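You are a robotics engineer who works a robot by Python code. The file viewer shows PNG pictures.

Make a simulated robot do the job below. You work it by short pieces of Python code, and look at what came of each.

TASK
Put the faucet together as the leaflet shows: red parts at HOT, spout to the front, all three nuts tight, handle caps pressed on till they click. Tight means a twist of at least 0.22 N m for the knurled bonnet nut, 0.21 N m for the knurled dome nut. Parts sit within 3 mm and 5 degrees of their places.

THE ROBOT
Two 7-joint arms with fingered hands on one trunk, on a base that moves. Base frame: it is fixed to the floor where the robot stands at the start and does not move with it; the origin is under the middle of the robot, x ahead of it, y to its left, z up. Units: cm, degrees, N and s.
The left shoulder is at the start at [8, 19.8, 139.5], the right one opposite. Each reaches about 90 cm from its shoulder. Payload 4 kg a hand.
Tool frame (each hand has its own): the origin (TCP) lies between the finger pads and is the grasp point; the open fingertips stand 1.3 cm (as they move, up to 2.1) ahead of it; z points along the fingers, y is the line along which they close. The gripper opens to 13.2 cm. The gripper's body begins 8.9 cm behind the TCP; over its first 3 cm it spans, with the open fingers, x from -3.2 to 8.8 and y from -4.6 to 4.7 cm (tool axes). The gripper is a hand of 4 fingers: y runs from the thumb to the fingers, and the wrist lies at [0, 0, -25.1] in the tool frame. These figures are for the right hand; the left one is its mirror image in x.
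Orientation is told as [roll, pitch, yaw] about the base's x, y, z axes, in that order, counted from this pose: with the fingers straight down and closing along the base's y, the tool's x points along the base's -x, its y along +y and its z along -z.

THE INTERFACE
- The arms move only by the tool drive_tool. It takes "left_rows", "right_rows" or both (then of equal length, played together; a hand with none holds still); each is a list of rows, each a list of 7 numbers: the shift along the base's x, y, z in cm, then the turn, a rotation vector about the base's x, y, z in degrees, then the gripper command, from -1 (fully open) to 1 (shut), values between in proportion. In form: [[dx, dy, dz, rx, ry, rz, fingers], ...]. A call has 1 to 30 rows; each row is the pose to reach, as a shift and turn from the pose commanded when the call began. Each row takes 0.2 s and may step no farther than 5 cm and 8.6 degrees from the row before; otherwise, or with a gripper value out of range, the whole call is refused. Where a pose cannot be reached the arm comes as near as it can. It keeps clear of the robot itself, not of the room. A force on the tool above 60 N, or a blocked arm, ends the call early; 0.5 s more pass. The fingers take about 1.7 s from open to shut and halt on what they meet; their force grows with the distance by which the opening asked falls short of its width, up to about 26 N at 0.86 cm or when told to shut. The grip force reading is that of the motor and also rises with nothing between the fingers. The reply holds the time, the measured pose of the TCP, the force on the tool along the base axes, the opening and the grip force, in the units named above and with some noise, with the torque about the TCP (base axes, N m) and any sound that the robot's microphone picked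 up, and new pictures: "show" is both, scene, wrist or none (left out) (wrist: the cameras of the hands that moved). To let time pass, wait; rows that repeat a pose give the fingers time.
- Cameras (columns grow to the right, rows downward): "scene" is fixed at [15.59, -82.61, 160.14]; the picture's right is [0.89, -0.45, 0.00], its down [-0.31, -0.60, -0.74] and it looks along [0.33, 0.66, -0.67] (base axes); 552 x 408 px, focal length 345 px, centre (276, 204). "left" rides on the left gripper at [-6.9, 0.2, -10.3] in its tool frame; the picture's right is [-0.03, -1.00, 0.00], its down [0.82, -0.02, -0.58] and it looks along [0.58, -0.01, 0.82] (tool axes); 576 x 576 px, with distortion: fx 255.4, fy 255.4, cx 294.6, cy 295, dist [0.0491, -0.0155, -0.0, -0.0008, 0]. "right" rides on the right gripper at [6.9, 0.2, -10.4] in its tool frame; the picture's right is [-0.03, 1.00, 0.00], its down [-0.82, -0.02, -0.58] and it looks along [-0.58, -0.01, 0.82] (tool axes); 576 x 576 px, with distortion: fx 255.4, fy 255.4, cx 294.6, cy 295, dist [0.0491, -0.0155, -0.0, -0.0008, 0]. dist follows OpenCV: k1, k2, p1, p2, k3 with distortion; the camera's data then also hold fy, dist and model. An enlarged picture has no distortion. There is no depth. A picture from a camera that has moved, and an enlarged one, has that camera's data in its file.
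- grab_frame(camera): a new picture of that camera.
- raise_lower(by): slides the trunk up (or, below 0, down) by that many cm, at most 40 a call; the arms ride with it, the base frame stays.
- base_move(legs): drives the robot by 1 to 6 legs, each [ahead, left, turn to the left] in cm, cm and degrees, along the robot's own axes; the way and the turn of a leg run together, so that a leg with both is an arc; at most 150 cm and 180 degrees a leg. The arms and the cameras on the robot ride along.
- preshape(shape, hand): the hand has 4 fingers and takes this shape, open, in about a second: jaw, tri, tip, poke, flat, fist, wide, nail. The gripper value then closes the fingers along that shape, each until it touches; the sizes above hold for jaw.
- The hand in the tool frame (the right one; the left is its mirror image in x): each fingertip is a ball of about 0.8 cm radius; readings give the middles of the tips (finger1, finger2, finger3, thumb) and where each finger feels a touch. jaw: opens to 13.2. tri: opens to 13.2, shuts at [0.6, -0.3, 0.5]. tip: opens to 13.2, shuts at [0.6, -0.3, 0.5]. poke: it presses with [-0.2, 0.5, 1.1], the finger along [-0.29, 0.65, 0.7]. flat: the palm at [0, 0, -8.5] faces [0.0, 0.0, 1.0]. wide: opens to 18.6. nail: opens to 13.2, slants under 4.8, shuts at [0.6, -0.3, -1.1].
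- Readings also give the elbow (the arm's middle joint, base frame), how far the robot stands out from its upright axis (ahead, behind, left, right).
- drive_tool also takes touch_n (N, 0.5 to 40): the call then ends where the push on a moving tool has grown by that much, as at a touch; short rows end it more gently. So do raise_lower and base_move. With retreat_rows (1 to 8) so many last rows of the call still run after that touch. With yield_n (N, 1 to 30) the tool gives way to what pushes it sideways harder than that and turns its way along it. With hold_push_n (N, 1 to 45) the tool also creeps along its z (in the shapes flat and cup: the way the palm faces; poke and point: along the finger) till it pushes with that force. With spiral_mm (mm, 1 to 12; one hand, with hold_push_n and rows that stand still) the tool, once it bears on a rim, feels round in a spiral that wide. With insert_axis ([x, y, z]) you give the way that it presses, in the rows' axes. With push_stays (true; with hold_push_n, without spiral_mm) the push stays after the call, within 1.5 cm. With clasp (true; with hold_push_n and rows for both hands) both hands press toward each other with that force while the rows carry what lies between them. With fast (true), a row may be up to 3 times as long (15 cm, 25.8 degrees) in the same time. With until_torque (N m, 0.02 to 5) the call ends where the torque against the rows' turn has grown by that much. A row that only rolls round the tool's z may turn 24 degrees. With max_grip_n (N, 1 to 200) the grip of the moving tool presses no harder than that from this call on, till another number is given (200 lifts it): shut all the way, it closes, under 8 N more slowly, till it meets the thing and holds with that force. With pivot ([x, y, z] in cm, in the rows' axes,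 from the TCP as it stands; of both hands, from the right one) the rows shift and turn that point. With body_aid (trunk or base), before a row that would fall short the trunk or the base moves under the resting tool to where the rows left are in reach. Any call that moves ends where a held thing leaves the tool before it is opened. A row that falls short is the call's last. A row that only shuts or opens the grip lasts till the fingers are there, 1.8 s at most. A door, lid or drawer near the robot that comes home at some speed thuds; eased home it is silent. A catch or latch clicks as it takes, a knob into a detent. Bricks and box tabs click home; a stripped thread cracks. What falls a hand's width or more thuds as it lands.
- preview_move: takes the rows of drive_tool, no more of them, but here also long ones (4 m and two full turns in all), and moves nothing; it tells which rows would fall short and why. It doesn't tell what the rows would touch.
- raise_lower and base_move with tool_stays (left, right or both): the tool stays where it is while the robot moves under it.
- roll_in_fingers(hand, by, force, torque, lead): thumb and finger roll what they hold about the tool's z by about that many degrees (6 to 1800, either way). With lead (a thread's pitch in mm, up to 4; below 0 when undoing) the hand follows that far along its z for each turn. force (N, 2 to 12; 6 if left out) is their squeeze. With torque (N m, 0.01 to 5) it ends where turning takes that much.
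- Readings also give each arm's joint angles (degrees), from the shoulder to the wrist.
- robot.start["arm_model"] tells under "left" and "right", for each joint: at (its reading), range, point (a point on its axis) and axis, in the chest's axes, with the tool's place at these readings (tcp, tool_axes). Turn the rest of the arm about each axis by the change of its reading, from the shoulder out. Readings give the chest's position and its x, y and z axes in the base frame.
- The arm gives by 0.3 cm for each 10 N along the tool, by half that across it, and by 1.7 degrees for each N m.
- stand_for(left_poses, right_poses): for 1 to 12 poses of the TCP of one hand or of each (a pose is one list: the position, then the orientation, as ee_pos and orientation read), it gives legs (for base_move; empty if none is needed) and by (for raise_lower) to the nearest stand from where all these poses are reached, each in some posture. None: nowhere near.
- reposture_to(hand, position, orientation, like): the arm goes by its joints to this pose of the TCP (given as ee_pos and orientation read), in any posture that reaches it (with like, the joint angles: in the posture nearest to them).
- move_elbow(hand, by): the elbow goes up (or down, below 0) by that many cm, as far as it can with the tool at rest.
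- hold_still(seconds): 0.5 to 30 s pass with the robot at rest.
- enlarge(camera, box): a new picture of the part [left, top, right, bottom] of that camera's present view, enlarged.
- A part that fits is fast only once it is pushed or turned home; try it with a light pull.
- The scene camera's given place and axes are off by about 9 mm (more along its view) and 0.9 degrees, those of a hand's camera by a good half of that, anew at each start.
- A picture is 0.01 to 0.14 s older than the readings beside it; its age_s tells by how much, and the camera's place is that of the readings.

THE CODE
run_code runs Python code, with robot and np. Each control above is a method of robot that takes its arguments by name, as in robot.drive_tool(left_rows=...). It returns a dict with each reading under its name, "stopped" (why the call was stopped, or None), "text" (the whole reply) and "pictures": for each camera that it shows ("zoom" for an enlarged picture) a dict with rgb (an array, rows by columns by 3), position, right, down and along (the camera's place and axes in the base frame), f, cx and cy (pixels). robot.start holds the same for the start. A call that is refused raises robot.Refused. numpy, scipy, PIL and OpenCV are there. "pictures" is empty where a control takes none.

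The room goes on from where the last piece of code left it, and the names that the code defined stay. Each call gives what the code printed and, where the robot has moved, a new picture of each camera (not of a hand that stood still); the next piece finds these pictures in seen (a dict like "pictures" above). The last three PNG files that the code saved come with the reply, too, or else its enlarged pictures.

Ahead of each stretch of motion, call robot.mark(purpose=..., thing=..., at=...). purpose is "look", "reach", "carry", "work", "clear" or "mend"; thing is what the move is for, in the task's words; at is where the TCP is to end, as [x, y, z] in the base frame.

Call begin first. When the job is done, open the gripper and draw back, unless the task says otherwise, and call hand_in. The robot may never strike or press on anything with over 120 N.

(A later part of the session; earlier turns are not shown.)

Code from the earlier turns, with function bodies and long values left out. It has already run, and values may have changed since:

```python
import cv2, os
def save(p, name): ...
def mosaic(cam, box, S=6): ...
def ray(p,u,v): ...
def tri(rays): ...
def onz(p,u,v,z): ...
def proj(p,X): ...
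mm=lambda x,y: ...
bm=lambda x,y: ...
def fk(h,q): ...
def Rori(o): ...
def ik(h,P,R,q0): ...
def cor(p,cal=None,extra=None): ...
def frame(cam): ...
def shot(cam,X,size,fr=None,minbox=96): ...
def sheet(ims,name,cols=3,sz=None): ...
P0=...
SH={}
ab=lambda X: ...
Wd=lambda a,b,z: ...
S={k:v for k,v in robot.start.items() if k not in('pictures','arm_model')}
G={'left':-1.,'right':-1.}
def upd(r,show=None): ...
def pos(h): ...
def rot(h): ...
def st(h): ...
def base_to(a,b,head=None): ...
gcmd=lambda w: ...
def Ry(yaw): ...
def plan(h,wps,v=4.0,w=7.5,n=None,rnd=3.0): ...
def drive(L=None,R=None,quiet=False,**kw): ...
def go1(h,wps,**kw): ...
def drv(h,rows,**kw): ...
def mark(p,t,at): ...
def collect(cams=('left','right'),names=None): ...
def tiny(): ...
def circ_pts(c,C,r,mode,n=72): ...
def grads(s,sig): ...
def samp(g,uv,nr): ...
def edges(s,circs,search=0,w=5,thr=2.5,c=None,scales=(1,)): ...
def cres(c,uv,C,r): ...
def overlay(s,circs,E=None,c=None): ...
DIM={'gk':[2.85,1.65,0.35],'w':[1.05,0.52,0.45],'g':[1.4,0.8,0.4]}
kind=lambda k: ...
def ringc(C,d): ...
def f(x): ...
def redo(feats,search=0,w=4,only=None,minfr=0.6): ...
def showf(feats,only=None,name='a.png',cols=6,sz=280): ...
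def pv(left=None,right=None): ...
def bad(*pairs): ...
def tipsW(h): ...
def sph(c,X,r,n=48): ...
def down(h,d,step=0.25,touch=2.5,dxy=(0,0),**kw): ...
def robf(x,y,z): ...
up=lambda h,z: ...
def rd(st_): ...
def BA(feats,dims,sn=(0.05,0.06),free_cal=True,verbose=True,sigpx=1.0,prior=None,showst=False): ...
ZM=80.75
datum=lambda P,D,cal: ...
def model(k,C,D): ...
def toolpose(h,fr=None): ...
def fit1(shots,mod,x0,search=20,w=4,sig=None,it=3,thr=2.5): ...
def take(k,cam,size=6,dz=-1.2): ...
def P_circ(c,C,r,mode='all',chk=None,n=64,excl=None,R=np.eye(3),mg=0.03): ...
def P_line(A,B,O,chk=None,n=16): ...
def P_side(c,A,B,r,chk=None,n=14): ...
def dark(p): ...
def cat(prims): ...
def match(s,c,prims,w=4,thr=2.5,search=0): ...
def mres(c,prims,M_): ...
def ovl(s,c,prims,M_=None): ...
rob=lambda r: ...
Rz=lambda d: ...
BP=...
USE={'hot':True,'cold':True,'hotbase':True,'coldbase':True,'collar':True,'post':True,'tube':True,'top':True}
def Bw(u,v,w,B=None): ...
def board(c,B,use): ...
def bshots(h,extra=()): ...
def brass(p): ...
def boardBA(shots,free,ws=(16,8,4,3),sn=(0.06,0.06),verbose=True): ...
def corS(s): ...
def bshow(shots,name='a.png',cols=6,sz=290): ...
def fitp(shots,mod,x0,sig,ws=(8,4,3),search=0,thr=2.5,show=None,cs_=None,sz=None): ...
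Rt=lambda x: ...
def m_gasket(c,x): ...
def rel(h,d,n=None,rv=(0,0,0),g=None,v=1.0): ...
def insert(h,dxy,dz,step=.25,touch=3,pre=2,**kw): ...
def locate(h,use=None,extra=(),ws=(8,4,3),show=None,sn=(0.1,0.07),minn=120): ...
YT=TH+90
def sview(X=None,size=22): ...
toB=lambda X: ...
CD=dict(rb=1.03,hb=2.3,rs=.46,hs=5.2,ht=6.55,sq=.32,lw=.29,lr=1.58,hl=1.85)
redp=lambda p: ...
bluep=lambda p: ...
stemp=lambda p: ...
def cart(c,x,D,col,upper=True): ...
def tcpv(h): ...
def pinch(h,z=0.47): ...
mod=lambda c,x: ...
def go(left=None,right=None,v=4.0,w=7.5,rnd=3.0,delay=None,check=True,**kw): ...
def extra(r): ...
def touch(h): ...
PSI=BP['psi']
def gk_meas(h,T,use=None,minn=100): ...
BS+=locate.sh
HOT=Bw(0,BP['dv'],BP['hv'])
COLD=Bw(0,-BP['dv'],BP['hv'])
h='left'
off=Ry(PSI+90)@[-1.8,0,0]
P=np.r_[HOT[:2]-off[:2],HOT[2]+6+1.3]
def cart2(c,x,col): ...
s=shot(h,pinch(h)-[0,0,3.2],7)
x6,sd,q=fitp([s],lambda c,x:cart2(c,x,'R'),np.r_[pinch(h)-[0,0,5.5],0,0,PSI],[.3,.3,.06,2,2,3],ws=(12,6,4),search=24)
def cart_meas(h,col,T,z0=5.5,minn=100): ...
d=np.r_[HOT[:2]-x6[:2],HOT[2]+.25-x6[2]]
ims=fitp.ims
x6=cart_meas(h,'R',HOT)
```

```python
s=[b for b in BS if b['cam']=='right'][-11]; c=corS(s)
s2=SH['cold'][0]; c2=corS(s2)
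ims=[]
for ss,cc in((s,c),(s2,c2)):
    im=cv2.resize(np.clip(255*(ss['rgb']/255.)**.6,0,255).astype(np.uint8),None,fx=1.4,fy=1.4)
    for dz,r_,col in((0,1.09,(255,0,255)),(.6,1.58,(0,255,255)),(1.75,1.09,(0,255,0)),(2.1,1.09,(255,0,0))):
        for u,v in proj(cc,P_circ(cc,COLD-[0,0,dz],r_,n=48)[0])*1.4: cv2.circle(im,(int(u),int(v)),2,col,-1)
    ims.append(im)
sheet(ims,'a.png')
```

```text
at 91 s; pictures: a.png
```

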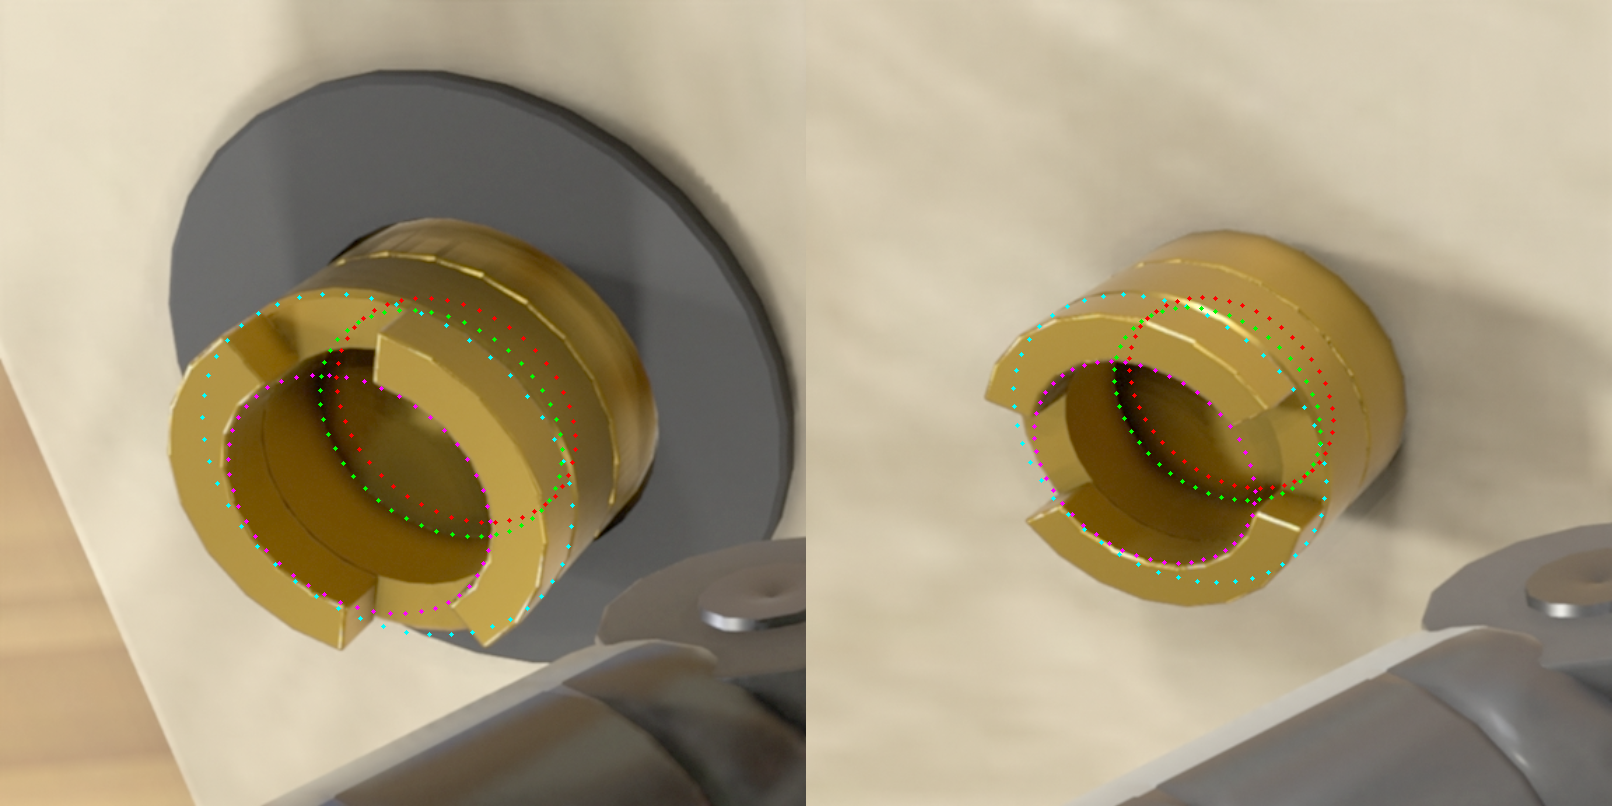

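```python
mark('clear','red cartridge',robf(50,21,95))
r=drive(L=[[0,0,.25,0,0,0,G['left']],[0,0,.25,0,0,0,gcmd(2.4)],[0,0,.25,0,0,0,gcmd(2.4)]],quiet=True)
r=go(left=[(up('left',94.5),None,None),(robf(50,20,96),YT,None)],rnd=1.5)
v1=sview()
mark('reach','blue cartridge and white washer',Wd(48.7,-7.7,95))
r=upd(robot.preshape(shape='nail',hand='left')); G['left']=-1.; print(S['left_fingertips'],S['left_opening'])
r=base_to(4,-3); st('left'); st('right')
P0['bc']=Wd(48.75,-7.7,ZM)
BC=[shot('right',P0['bc']+[0,0,3],8),shot('left',P0['bc']+[0,0,3],8),shot('scene',P0['bc']+[0,0,3],8)]
sheet([v1]+BC,'a.png',4,430)
```

```text
left t 95.2 pos [78.05 53.2  96.25] ab [63.6  69.84] ori [0.1, 0.3, 76.7] F [0.2, 0.1, -0.2] T [0.04, 0.01, -0.01] open 2.45 grip 0.0
[[-1.87, 7.19, 0.58], [1.76, 7.29, 0.54], [1.89, -7.3, 0.63], [-1.88, -7.24, 0.69]] 12.3
base [ 3.6  -2.72] -13.5 chest [3.23, -3.38, 132.92]
left t 99.6 pos [56.32  4.48 96.1 ] ab [53.75 17.41] ori [0.1, 0.2, 77.4] F [0.7, 0.9, 0.2] T [0.02, 0.06, -0.01] open 13.16 grip 0.1
right t 99.6 pos [ 46.6  -28.1   95.86] ab [ 51.84 -16.54] ori [0.2, 0.1, 70.7] F [-1.0, 0.4, -1.1] T [-0.03, 0.02, -0.01] open 2.17 grip 0.0
at 100 s; pictures: scene, right, left, a.png
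```

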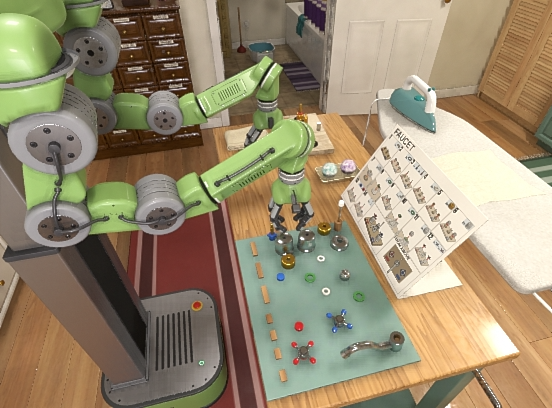

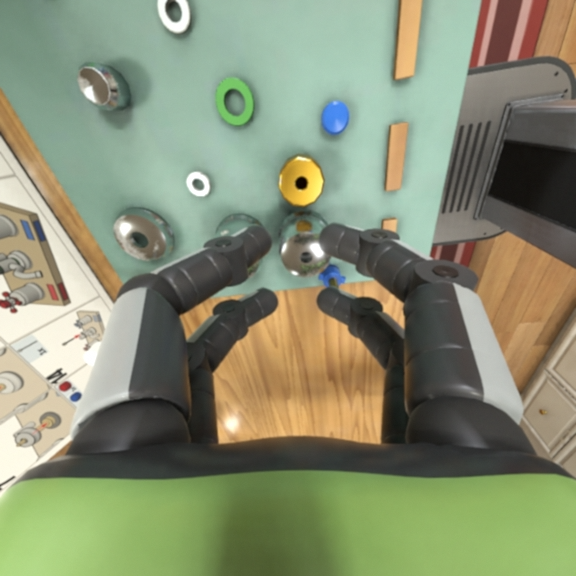

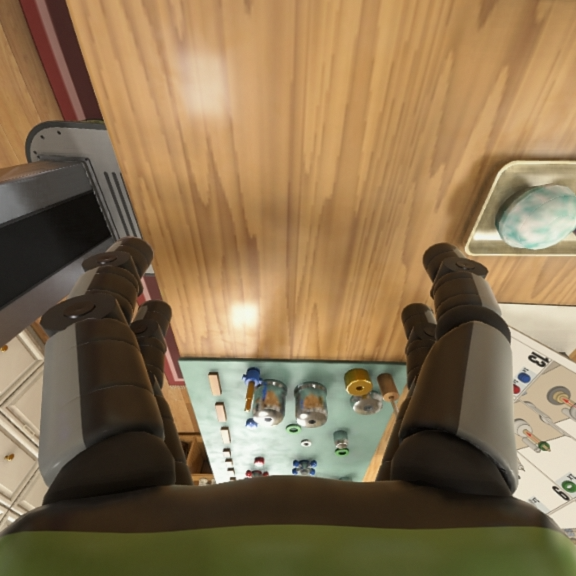

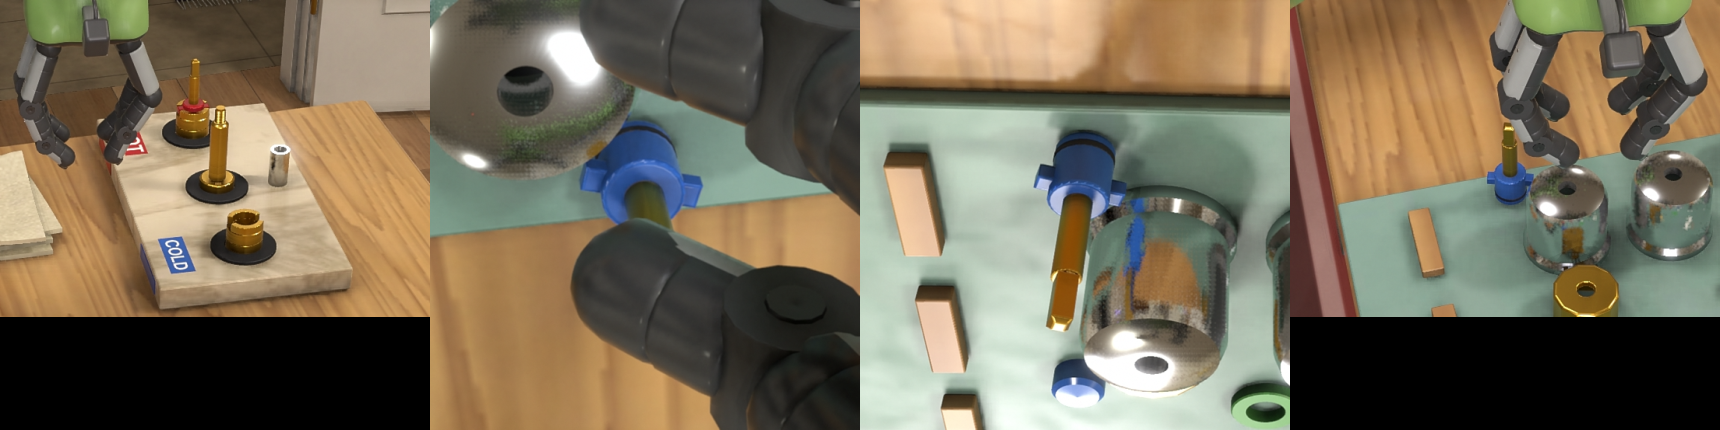

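```python
mod=lambda c,x: cart2(c,np.r_[x[0],x[1],ZM,0,0,x[2]],'B')
x,sd,q=fitp(BC,mod,np.r_[P0['bc'][:2],-30],[.3,.3,10],ws=(12,8,5,4),search=16); print(x,sd,q); ims=fitp.ims
assert sd[2]<2
P0['bc']=np.r_[x[:2],ZM]; YBC=x[2]; h='right'; yw=YBC+90
P=P0['bc']+[0,0,5.5+.47+2.6]-Ry(yw)@[1.8,0,0]
mark('reach','blue cartridge',P-[0,0,2.6])
r=go(right=[(P+[0,0,2.5],yw,None),(P,None,None)],v=3,rnd=1)
s=shot(h,P0['bc']+[0,0,3.2],7); mod=lambda c,x: cart2(c,np.r_[x[:3],0,0,x[3]],'B')
x,sd,q=fitp([s],mod,np.r_[P0['bc'],YBC],[.3,.3,.06,3],ws=(12,6,4),search=24); print(x,sd,q)
d=np.r_[x[:2],x[2]+5.5]-pinch(h); print(d); sheet(ims+fitp.ims,'a.png',4,430)
```

```text
[ 45.55 -18.86 -31.48] [0.01 0.01 0.46] (284, 1.02)
right t 101.5 pos [ 46.42 -17.32  89.26] ab [49.17 -6.09] ori [0.0, 0.0, 58.5] F [0.1, 0.6, 0.2] T [-0.01, 0.04, 0.04] open 2.17 grip 0.1
[ 45.54 -18.8   80.75 -31.44] [0.01 0.01 0.05 0.35] (82, 0.82)
[ 0.15 -0.03 -2.52]
at 101 s; pictures: scene, right, a.png
```

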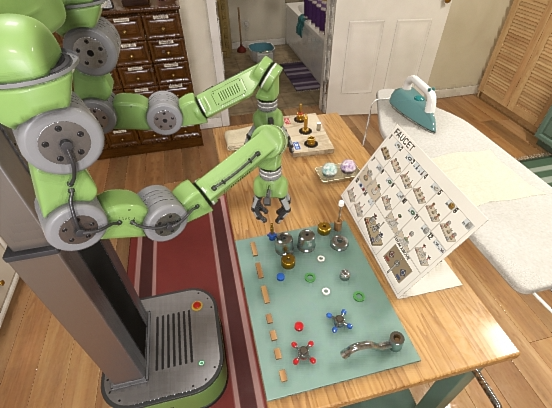

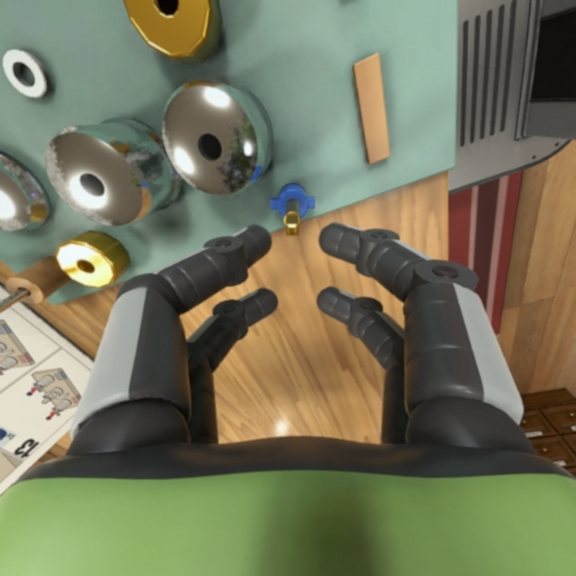

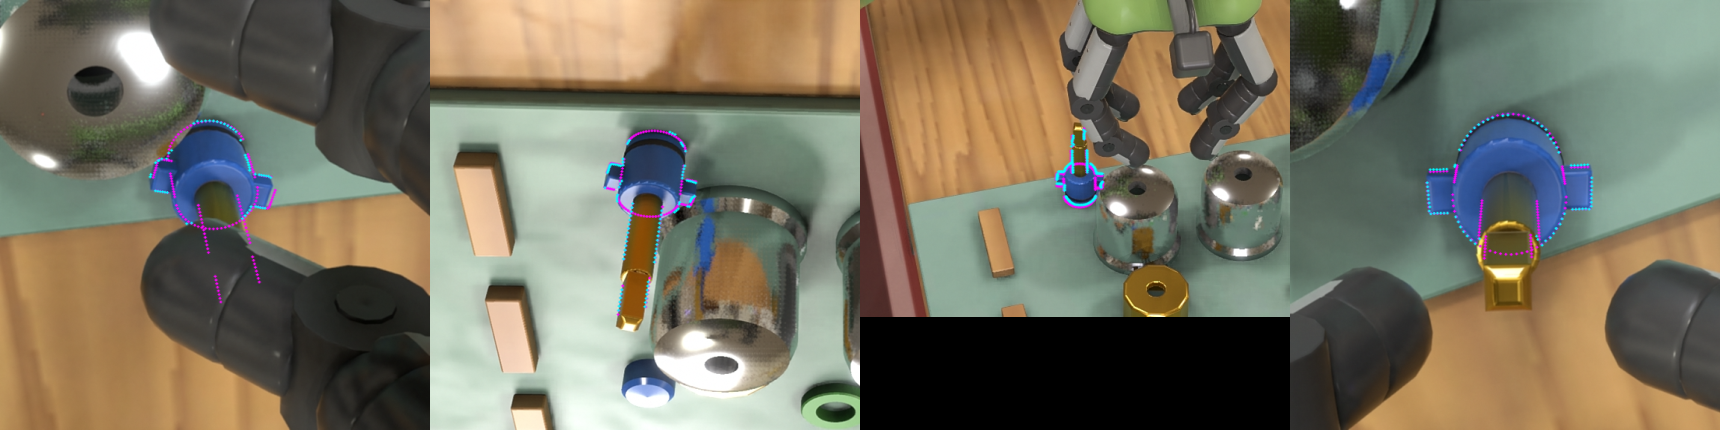

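```python
P=pos(h)
r=go(right=[(P+[d[0],d[1],-.7],None,None),(P+d,None,None)],v=.9,rnd=.5,quiet=True)
s=shot(h,P0['bc']+[0,0,3.2],7); x,sd,q=fitp([s],mod,x,[.3,.3,.06,3],ws=(12,6,4),search=24); ims=fitp.ims; d=np.r_[x[:2],x[2]+5.5]-pinch(h); print(x,q,d)
assert np.linalg.norm(d[:2])<.3
r=drive(R=[[d[0],d[1],0,0,0,0,G[h]],[d[0],d[1],0,0,0,0,1],[d[0],d[1],0,0,0,0,1]],max_grip_n=14); touch(h)
s=shot(h,P0['bc']+[0,0,3.2],7); x6,sd,q=fitp([s],lambda c,x:cart2(c,x,'B'),np.r_[x[:3],0,0,x[3]],[.3,.3,.06,3,3,3],ws=(12,6,4),search=24); print(x6,sd,q)
sheet(ims+fitp.ims,'a.png',2,400)
assert np.abs(x6[3:5]).max()<3 and S['right_touch'][0] is not None
mark('carry','blue cartridge',robf(48,-30,96))
r=go(right=[(up('right',95),None,None),(robf(48,-30,96),PSI+90,None)],v=3.5)
```

```text
[ 45.62 -18.77  80.75 -31.38] (81, 0.93) [-0.02  0.02 -0.05]
right t 104.4 pos [ 46.65 -17.42  86.76] ab [49.42 -6.13] ori [0.0, -0.1, 58.5] F [-0.5, 1.2, 0.4] T [0.05, 0.05, -0.03] open 0.11 grip 14.0
right touch [[1.77, 0.38, 0.41], None, None, [1.81, -0.27, 0.52]]
[ 45.58 -18.74  80.75  -0.55   0.19 -31.33] [0.01 0.01 0.05 0.55 0.38 0.35] (69, 0.72)
right t 108.1 pos [ 42.62 -43.86  96.1 ] ab [ 51.62 -32.79] ori [-0.2, 0.2, 72.8] F [-0.3, 0.5, -0.2] T [0.01, -0.02, -0.02] open 0.11 grip 14.3
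at 108 s; pictures: scene, right, a.png
```

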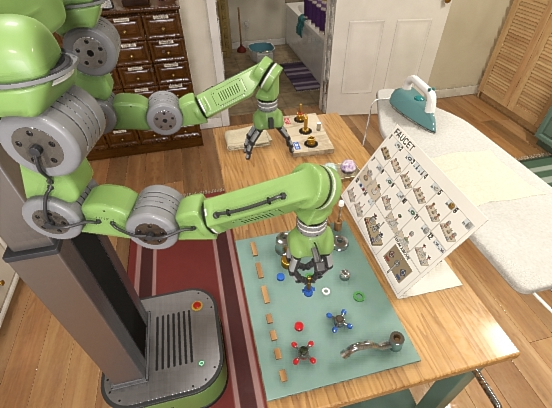

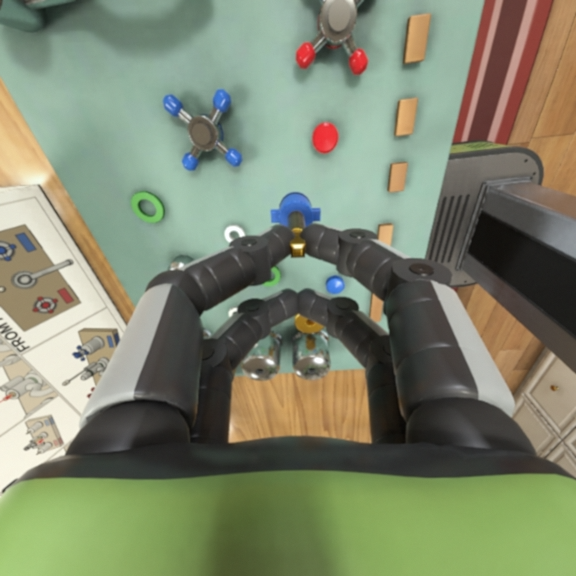

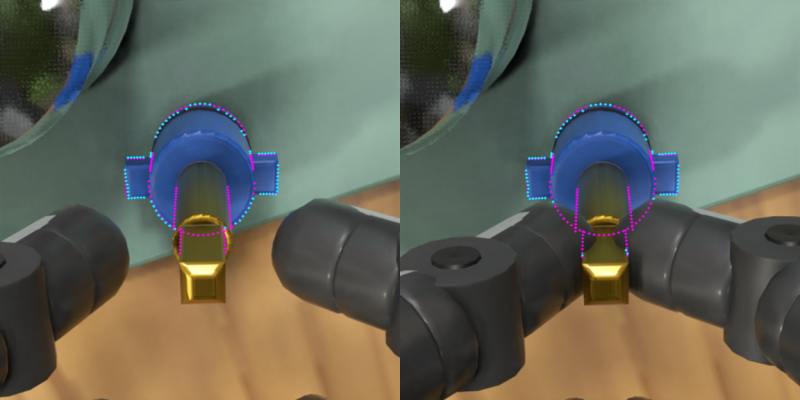

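```python
P0.update(rh=Wd(47.6,-43.8,82.2),bh=Wd(58.3,-38.6,82.2),spout=Wd(68.6,-47,83),dome=Wd(64.7,-26.3,82),flange=Wd(67.5,-14.9,82),nut1=Wd(51,-18.1,82),nut2=Wd(64.6,-8.6,82),bell1=Wd(51.3,-12.5,83),bell2=Wd(57.9,-12.9,83),rod=Wd(69.4,-8.5,86),rcap=Wd(48.5,-37.3,81.3),bcap=Wd(47.75,-22.3,81.3))
SZ=dict(rh=8,bh=8,spout=16,dome=4.5,flange=7.5,nut1=6,nut2=6,bell1=8,bell2=8,rod=13,rcap=4,bcap=4)
OS={k:[] for k in SZ}
def gather(cam,names):
    fr=frame(cam)
    for k in names:
        s=shot(cam,P0[k],SZ[k],fr)
        if s is not None: OS[k].append(s)
gather('right',['rh','bh','rcap','bcap'])
mark('reach','white washer',P0['w1'])
r=base_to(9,-16)
gather('right',['rh','bh','spout','rcap']); gather('left',['nut1','nut2','bell1','bell2','flange','rod']); gather('scene',list(SZ))
h='left'; P=np.r_[P0['w1'][:2],88]-Ry(YT)@[-1.8,0,0]
r=go(left=[(P+Wd(-2,5,6.5),YT,gcmd(4)),(P,YT,gcmd(3.1))],v=3,rnd=2); print(S['left_fingertips'],S['left_joint angles'])
gather('left',['nut1','nut2','bell1','bell2','flange','dome'])
tiny()
```

```text
base [  8.97 -15.64] -13.6 chest [5.47, -17.68, 132.96]
left t 112.9 pos [ 54.08 -34.26  87.93] ab [ 60.55 -20.79] ori [0.1, -0.1, 76.6] F [-0.2, -0.1, 0.1] T [-0.01, -0.01, -0.04] open 2.72 grip 0.0
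[[-1.78, 1.58, -1.49], [1.85, 1.5, -1.48], [1.84, -1.48, -1.51], [-1.83, -1.8, -1.41]] [-29.7, 11.2, 45.7, 45.0, 134.6, 127.4, -15.6]
at 113 s; pictures: scene, right, left, t.png
```

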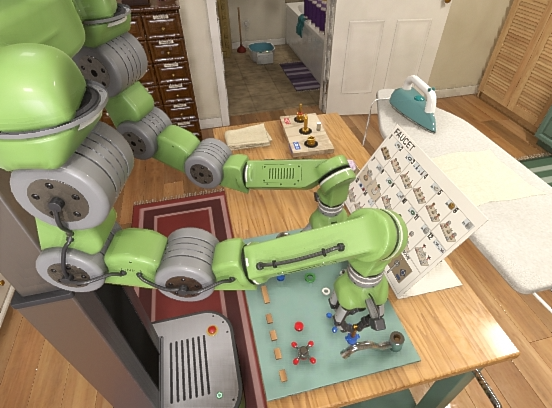

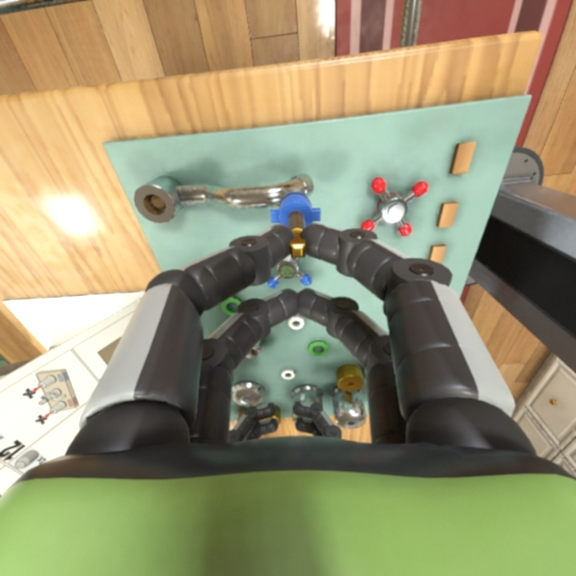

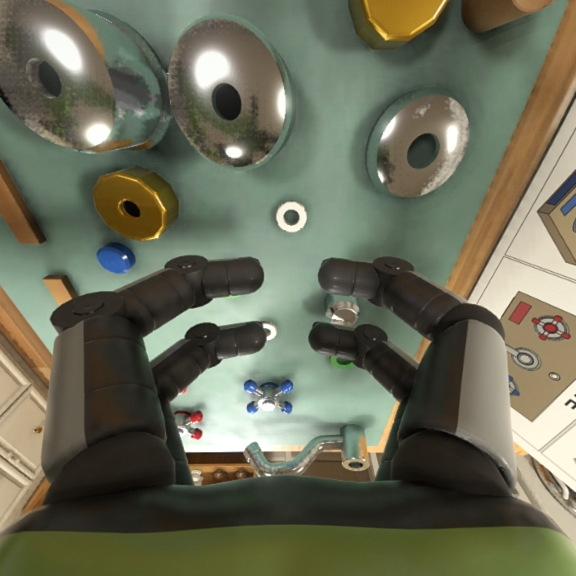

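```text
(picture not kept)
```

```python
def m_washer(c,x,chk=None):
    R=Rt(x[3:5]); C=np.array(x[:3]); B=C-R[:,2]*DIM['w'][2]; ro,ri=DIM['w'][:2]
    return [P_circ(c,C,ro,'far',chk,R=R),P_circ(c,B,ro,'near',chk,R=R),P_circ(c,C,ri+.01,'all',chk,R=R)]
s=shot(h,P0['w1'],4); x,sd,q=fitp([s],m_washer,np.r_[P0['w1'],0,0],[.3,.3,.06,.01,.01],ws=(10,5,3),search=30); print(x,q,x[:3]-pinch(h,0)); im=fitp.ims[0]
s2=shot(h,pinch(h,-1.4),6); c=cor(s2)
im2=s2['rgb'].copy()
for X in tcpv(h)[0]+np.array(S['left_fingertips'])@rot(h).T:
    for u,v in sph(c,X,.8): cv2.circle(im2,(int(u),int(v)),2,(255,0,255),-1)
s3=shot('right',pos(h)+[0,0,1.5],10)
sheet([im,im2,s3],'a.png')
```

```text
[ 54.45 -32.61  81.28  -0.    -0.  ] (115, 0.25) [ 0.18  0.08 -6.61]
at 113 s; pictures: a.png
```

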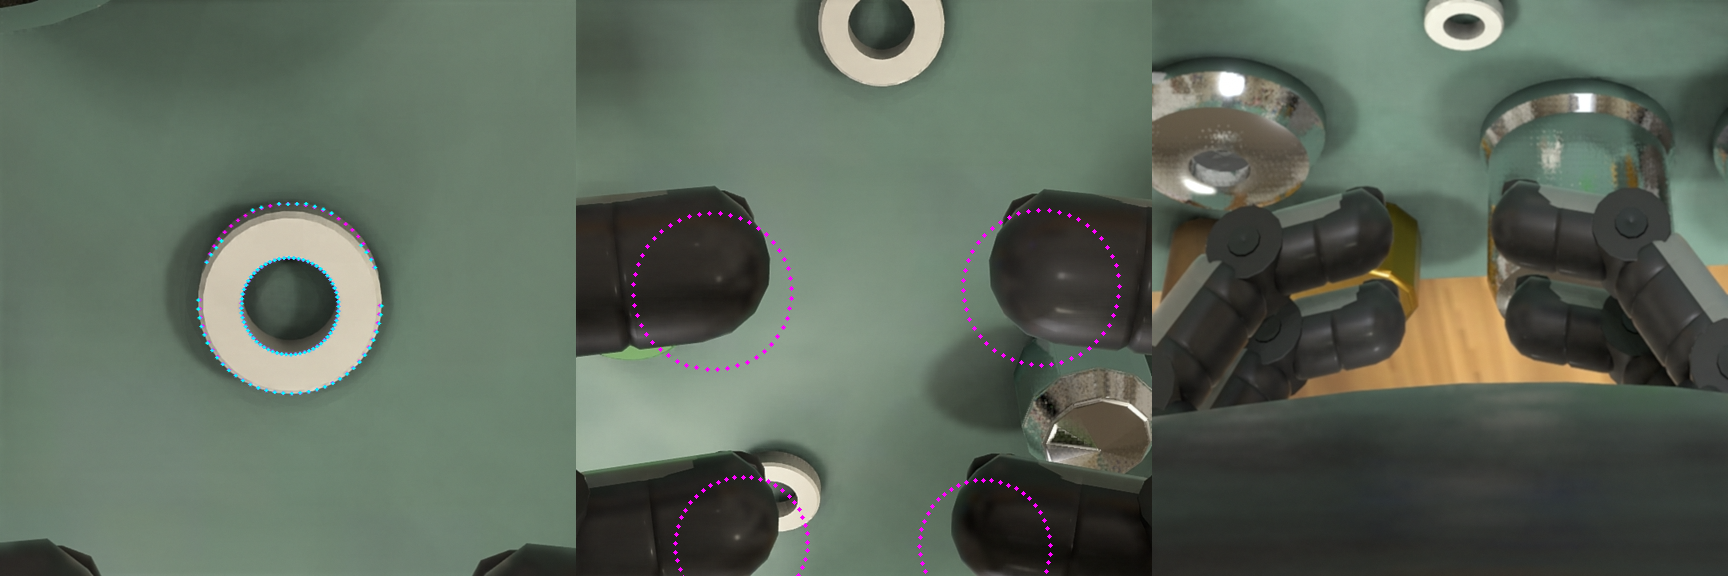

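```python
d=x[:3]-pinch(h,0); P=pos(h)
r=go(left=[(np.r_[P[:2]+d[:2],81.1],None,gcmd(3.55))],v=1.6); print(S['left_fingertips'])
s=shot(h,P0['w1'],5); x,sd,q=fitp([s],m_washer,np.r_[x[:3],0,0],[.3,.3,.06,.01,.01],ws=(10,5,3),search=30); print(x,q,x[:3]-pinch(h,0))
sheet([fitp.ims[0],shot('right',pos(h)+[0,0,1.5],10)],'a.png')
```

```text
left t 114.8 pos [ 54.28 -33.95  81.11] ab [ 60.67 -20.45] ori [0.0, -0.1, 76.5] F [0.8, -0.1, 0.0] T [-0.01, 0.01, 0.0] open 3.48 grip 0.1
[[-1.78, 2.61, -1.01], [1.82, 2.57, -1.18], [1.81, -2.58, -1.1], [-1.71, -2.6, -1.11]]
[ 54.61 -32.63  81.27   0.    -0.  ] (126, 0.48) [-0.12 -0.2   0.15]
at 115 s; pictures: scene, left, a.png
```

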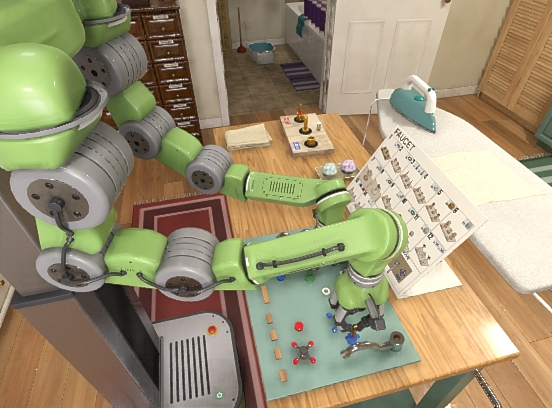

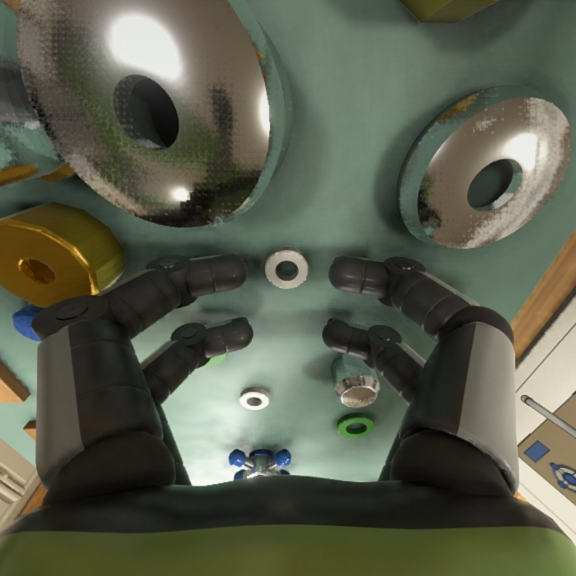

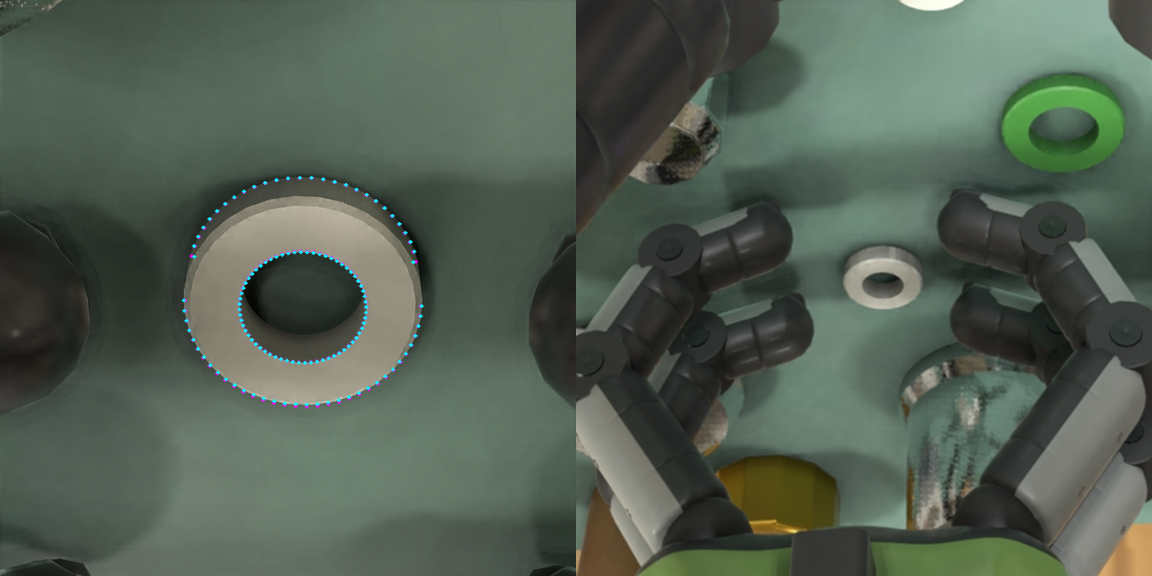

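```python
d=x[:3]-pinch(h,0)
r=insert(h,d[:2]*.8,1.0,step=.2,touch=2.5,pre=1); touch(h)
s=shot(h,P0['w1'],5); x,sd,q=fitp([s],m_washer,np.r_[x[:3],0,0],[.3,.3,.06,.01,.01],ws=(10,5,3),search=30); print(x,q,x[:3]-pinch(h,0)); ims=fitp.ims
r=drive(L=[[0,0,0,0,0,0,1]]*3,hold_push_n=3,max_grip_n=5); touch(h); print(S['left_fingertips'])
sheet(ims+[shot(h,P0['w1'],5),shot('right',P0['w1'],6)],'a.png')
```

```text
STOPPED: stopped in row 6 (left hand): the force on the tool changed by as much as was asked; the commanded pose now lies on the row's line, as far along as the tool got
left t 116.4 pos [ 54.1  -34.23  80.41] ab [ 60.56 -20.76] ori [0.1, -0.1, 76.6] F [0.6, 1.1, 2.0] T [0.02, 0.02, -0.01] open 3.49 grip 0.0
left touch [[-1.88, 2.06, -0.33], [1.74, 2.03, -0.27], None, None]
[ 54.53 -32.45  81.24   0.    -0.  ] (124, 0.46) [0.09 0.03 0.78]
left t 118.1 pos [ 54.26 -34.34  80.53] ab [ 60.74 -20.83] ori [0.0, 0.0, 76.5] F [-0.4, -0.3, 4.1] T [-0.06, -0.01, -0.02] open 0.96 grip 5.0
left touch [None, [1.81, 0.41, -0.61], [1.81, -0.39, -0.58], [-1.88, -1.26, -0.82]]
[[-1.84, 1.49, -1.13], [1.87, 0.7, -1.16], [1.75, -0.67, -1.05], [-1.82, -1.87, -1.12]]
at 118 s; pictures: scene, left, a.png
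```

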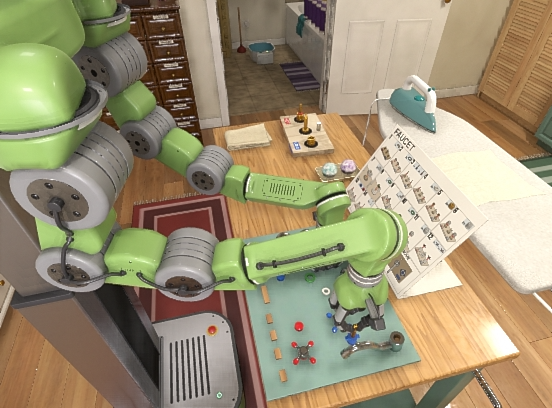

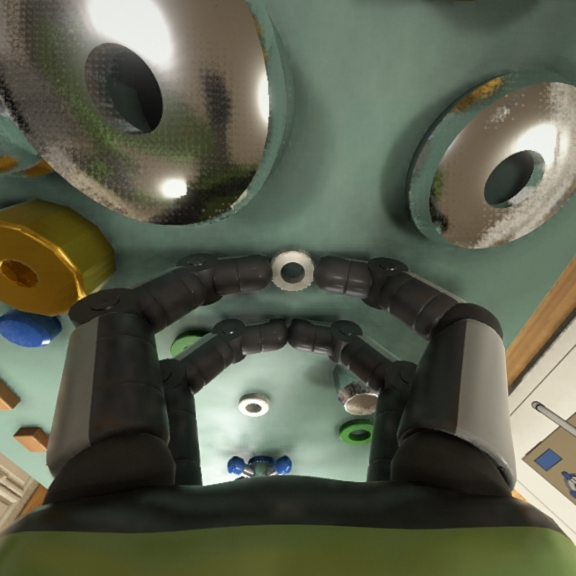

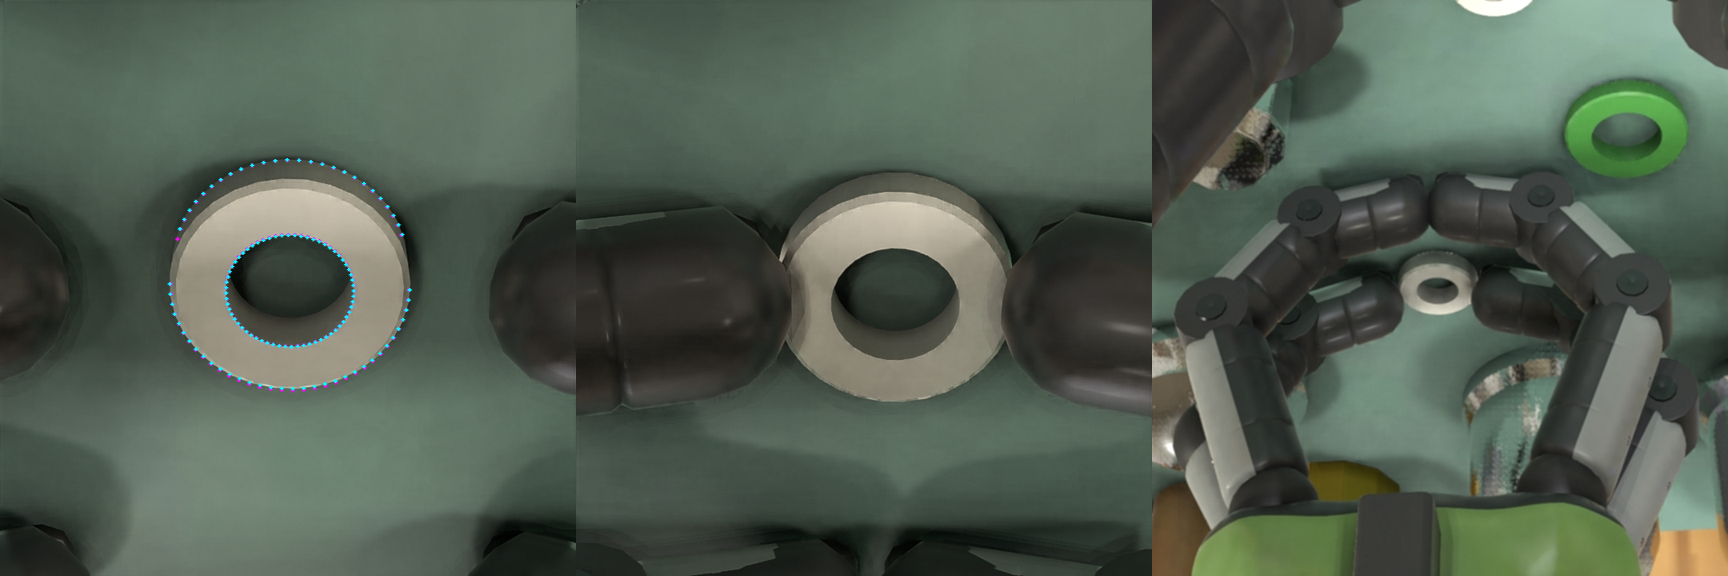

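```python
mark('carry','white washer',robf(50,12,96))
r=drive(L=[[0,0,z,0,0,0,1] for z in(.4,1.0,1.8,2.4)]); touch(h); print(S['left_fingertips'])
s=shot(h,pinch(h,-.8),5); x,sd,q=fitp([s],m_washer,np.r_[pinch(h,-.75),0,0],[.3,.3,.1,5,5],ws=(10,5,3),search=30); print(x,sd,q,x[:3]-pinch(h,0))
sheet([fitp.ims[0],shot('right',pinch(h,-.8),6)],'a.png')
```

```text
left t 119.2 pos [ 54.12 -34.24  82.67] ab [ 60.58 -20.77] ori [0.0, -0.1, 76.5] F [-0.4, 0.7, 0.0] T [0.0, 0.01, 0.0] open 0.7 grip 5.0
left touch [[-1.68, 0.8, -0.42], None, None, [-1.78, -1.12, -0.42]]
[[-1.79, 1.34, -1.11], [1.9, 0.62, -1.19], [1.78, -0.68, -1.24], [-1.82, -1.61, -1.17]]
[ 54.63 -32.52  83.37  -0.14   0.97] [0.   0.02 0.03 0.68 0.9 ] (108, 0.31) [0.15 0.01 0.62]
at 119 s; pictures: scene, left, a.png
```

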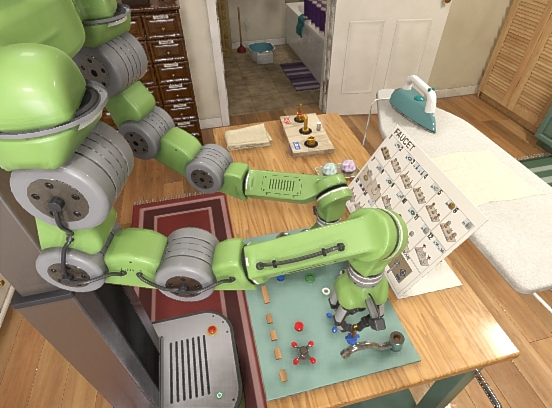

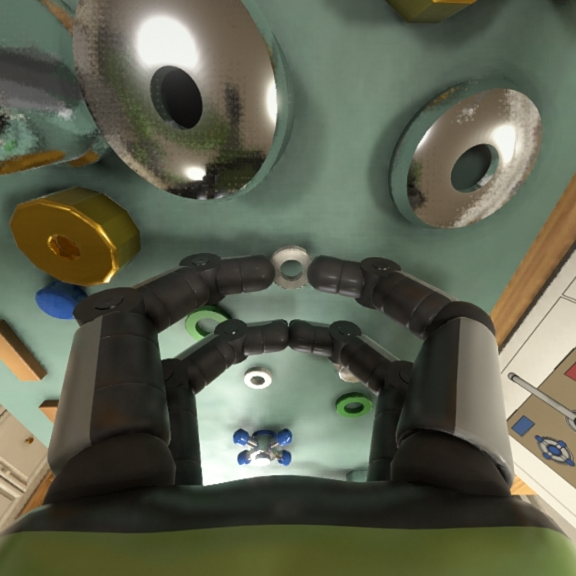

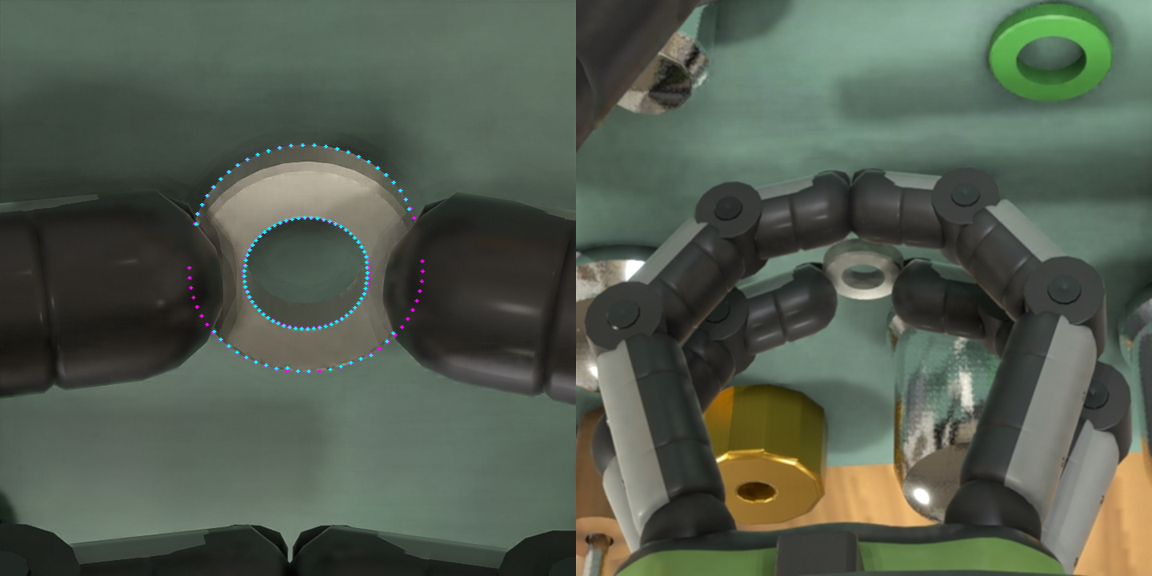

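```python
WOFF={'left':x[:3]-pinch(h,0)}
r=go([(up('left',93),None,None),(robf(50,12,96),PSI+90,None)],[(robf(50,-12,96),PSI+90,None)],v=3.5,delay={'right':4},quiet=True); touch('left'); touch('right')
r=base_to(11.8,47); touch('left'); touch('right')
STEMTOP=89.92
offR=Ry(PSI+90)@[1.8,0,0]; PR_=np.r_[COLD[:2]-offR[:2]+[.2,-.1],COLD[2]+6+1.0]
offL=Ry(PSI+90)@[-1.8,0,0]; PL_=np.r_[HOT[:2]-offL[:2]-WOFF['left'][:2]+[.05,-.1],STEMTOP+1.6]
mark('carry','blue cartridge into COLD',PR_-[0,0,3])
r=go([(PL_+[0,0,1.5],PSI+90,None),(PL_,None,None)],[(PR_+[0,0,1.5],PSI+90,None),(PR_,None,None)],v=3,rnd=1)
USE['hot']=False
h='right'; x6=cart_meas(h,'B',COLD); sheet(fitp.ims+[shot('left',pinch('left',-.8),5)],'a.png')
```

```text
left touch [[-1.67, 0.76, -0.35], None, None, [-1.71, -1.18, -0.27]]
right touch [[1.85, 0.37, 0.48], None, None, [1.81, -0.27, 0.49]]
base [11.74 46.23] -13.4 chest [22.2, 42.18, 132.9]
left touch [[-1.72, 0.85, -0.38], None, None, [-1.63, -1.05, -0.36]]
right touch [[1.75, 0.4, 0.51], None, None, [1.76, -0.3, 0.47]]
left t 128.9 pos [87.37 36.25 91.45] ab [76.59 55.51] ori [-0.1, 0.2, 73.2] F [-0.8, 0.1, 0.1] T [0.0, -0.02, -0.05] open 0.69 grip 4.2
right t 128.9 pos [82.74 20.21 92.26] ab [75.8  38.83] ori [-0.2, 0.2, 73.0] F [0.9, -0.3, -1.0] T [0.04, 0.03, 0.01] open 0.13 grip 13.7
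locate right [ 0.06  0.03  0.1   0.01 -0.04 -0.01] sd [0.02 0.02 0.01] good 199 of 203 0.13
[ 82.05  18.7   86.12  -0.71  -0.21 -16.42] (73, 0.43) need [-0.04 -0.15] above rim 0.8421598503693417
at 129 s; pictures: scene, right, left, a.png
```

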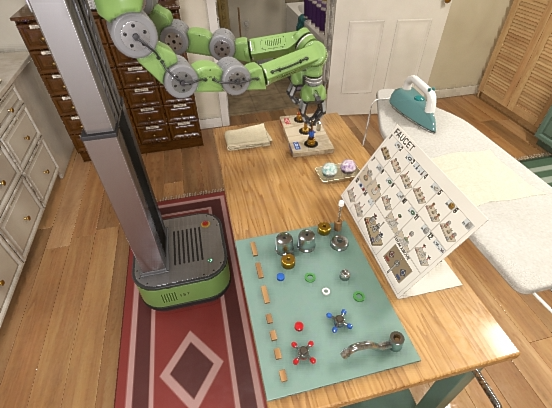

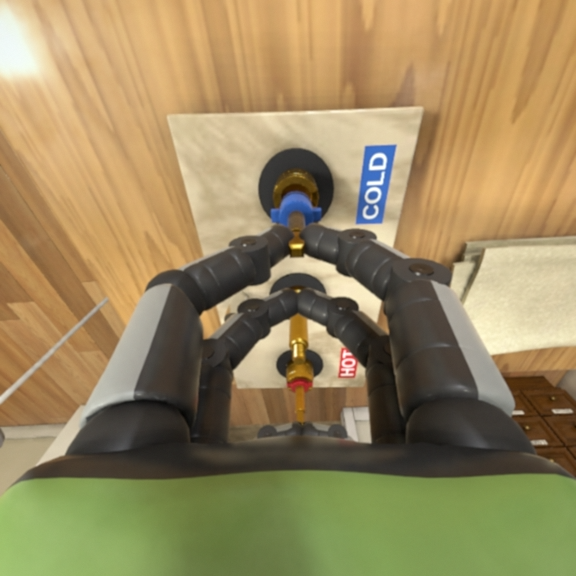

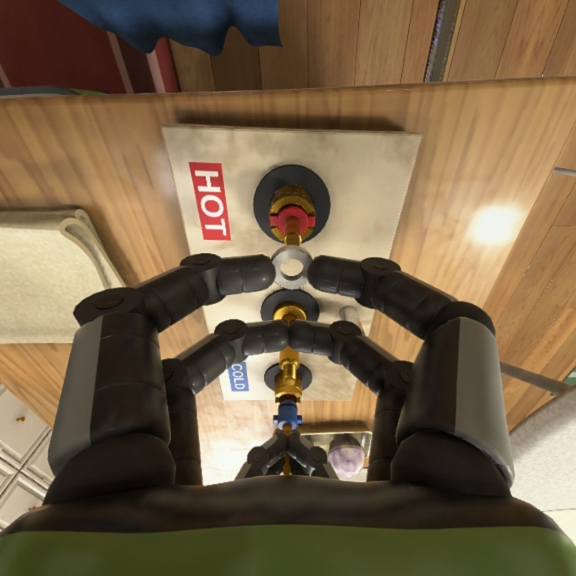

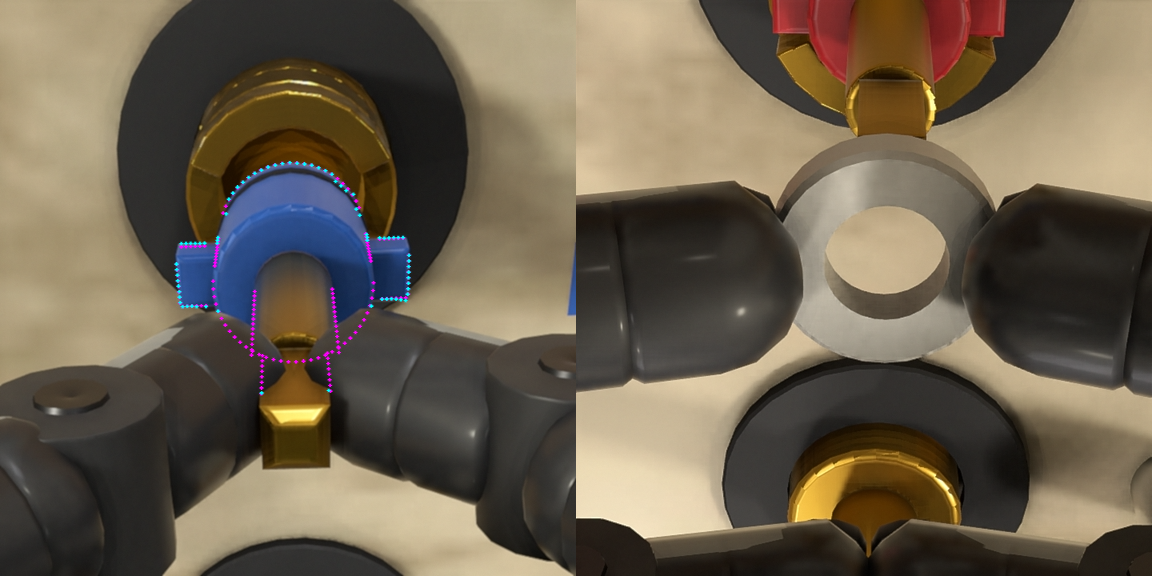

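```python
d=np.r_[COLD[:2]-x6[:2],COLD[2]+.3-x6[2]]
r=drive(R=rel(h,d,3,rv=(0,0,PSI-x6[5])),quiet=True); x6=cart_meas(h,'B',COLD); ims=fitp.ims
need=COLD[:2]-x6[:2]; assert locate.ok and np.linalg.norm(need)<.25
r=insert(h,need*.8,2.7,touch=4); touch(h)
x6=cart_meas(h,'B',COLD)
if x6[2]-COLD[2]<-1.5:
    mark('work','blue cartridge',pos(h))
    r=drive(R=[[0,0,0,0,0,0,G[h]]]*4,hold_push_n=8); x6=cart_meas(h,'B',COLD)
sheet(ims+fitp.ims,'a.png',2,450)
```

```text
locate right [ 0.06 -0.03 -0.02  0.01 -0.06  0.01] sd [0.02 0.02 0.02] good 193 of 202 0.14
[ 82.    18.53  85.67  -0.68   0.03 -16.7 ] (72, 0.43) need [0.01 0.03] above rim 0.3832876069941449
STOPPED: stopped in row 13 (right hand): the force on the tool changed by as much as was asked; the commanded pose now lies on the row's line, as far along as the tool got
right t 133.0 pos [82.68 20.08 89.63] ab [75.78 38.69] ori [-0.2, 0.2, 72.5] F [-0.3, 0.6, 2.0] T [-0.03, 0.01, -0.04] open 0.12 grip 14.0
right touch [[1.74, 0.37, 0.56], None, None, [1.88, -0.34, 0.43]]
locate right [-0.08  0.02 -0.05 -0.02 -0.1   0.06] sd [0.02 0.03 0.02] good 183 of 189 0.11
[ 81.98  18.58  83.59   0.08   0.27 -17.68] (44, 0.35) need [ 0.02 -0.02] above rim -1.6912981115278427
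right t 134.0 pos [82.62 19.97 89.53] ab [75.74 38.57] ori [-0.4, 0.4, 72.4] F [-0.5, 0.9, 8.5] T [-0.13, 0.04, -0.04] open 0.13 grip 14.4
locate right [-0.02 -0.05  0.14  0.01 -0.01 -0.05] sd [0.01 0.03 0.02] good 183 of 190 0.15
[ 82.    18.57  83.46  -0.01   0.53 -17.39] (42, 0.37) need [ 0.01 -0.02] above rim -1.8193851147634064
at 134 s; pictures: scene, right, a.png
```

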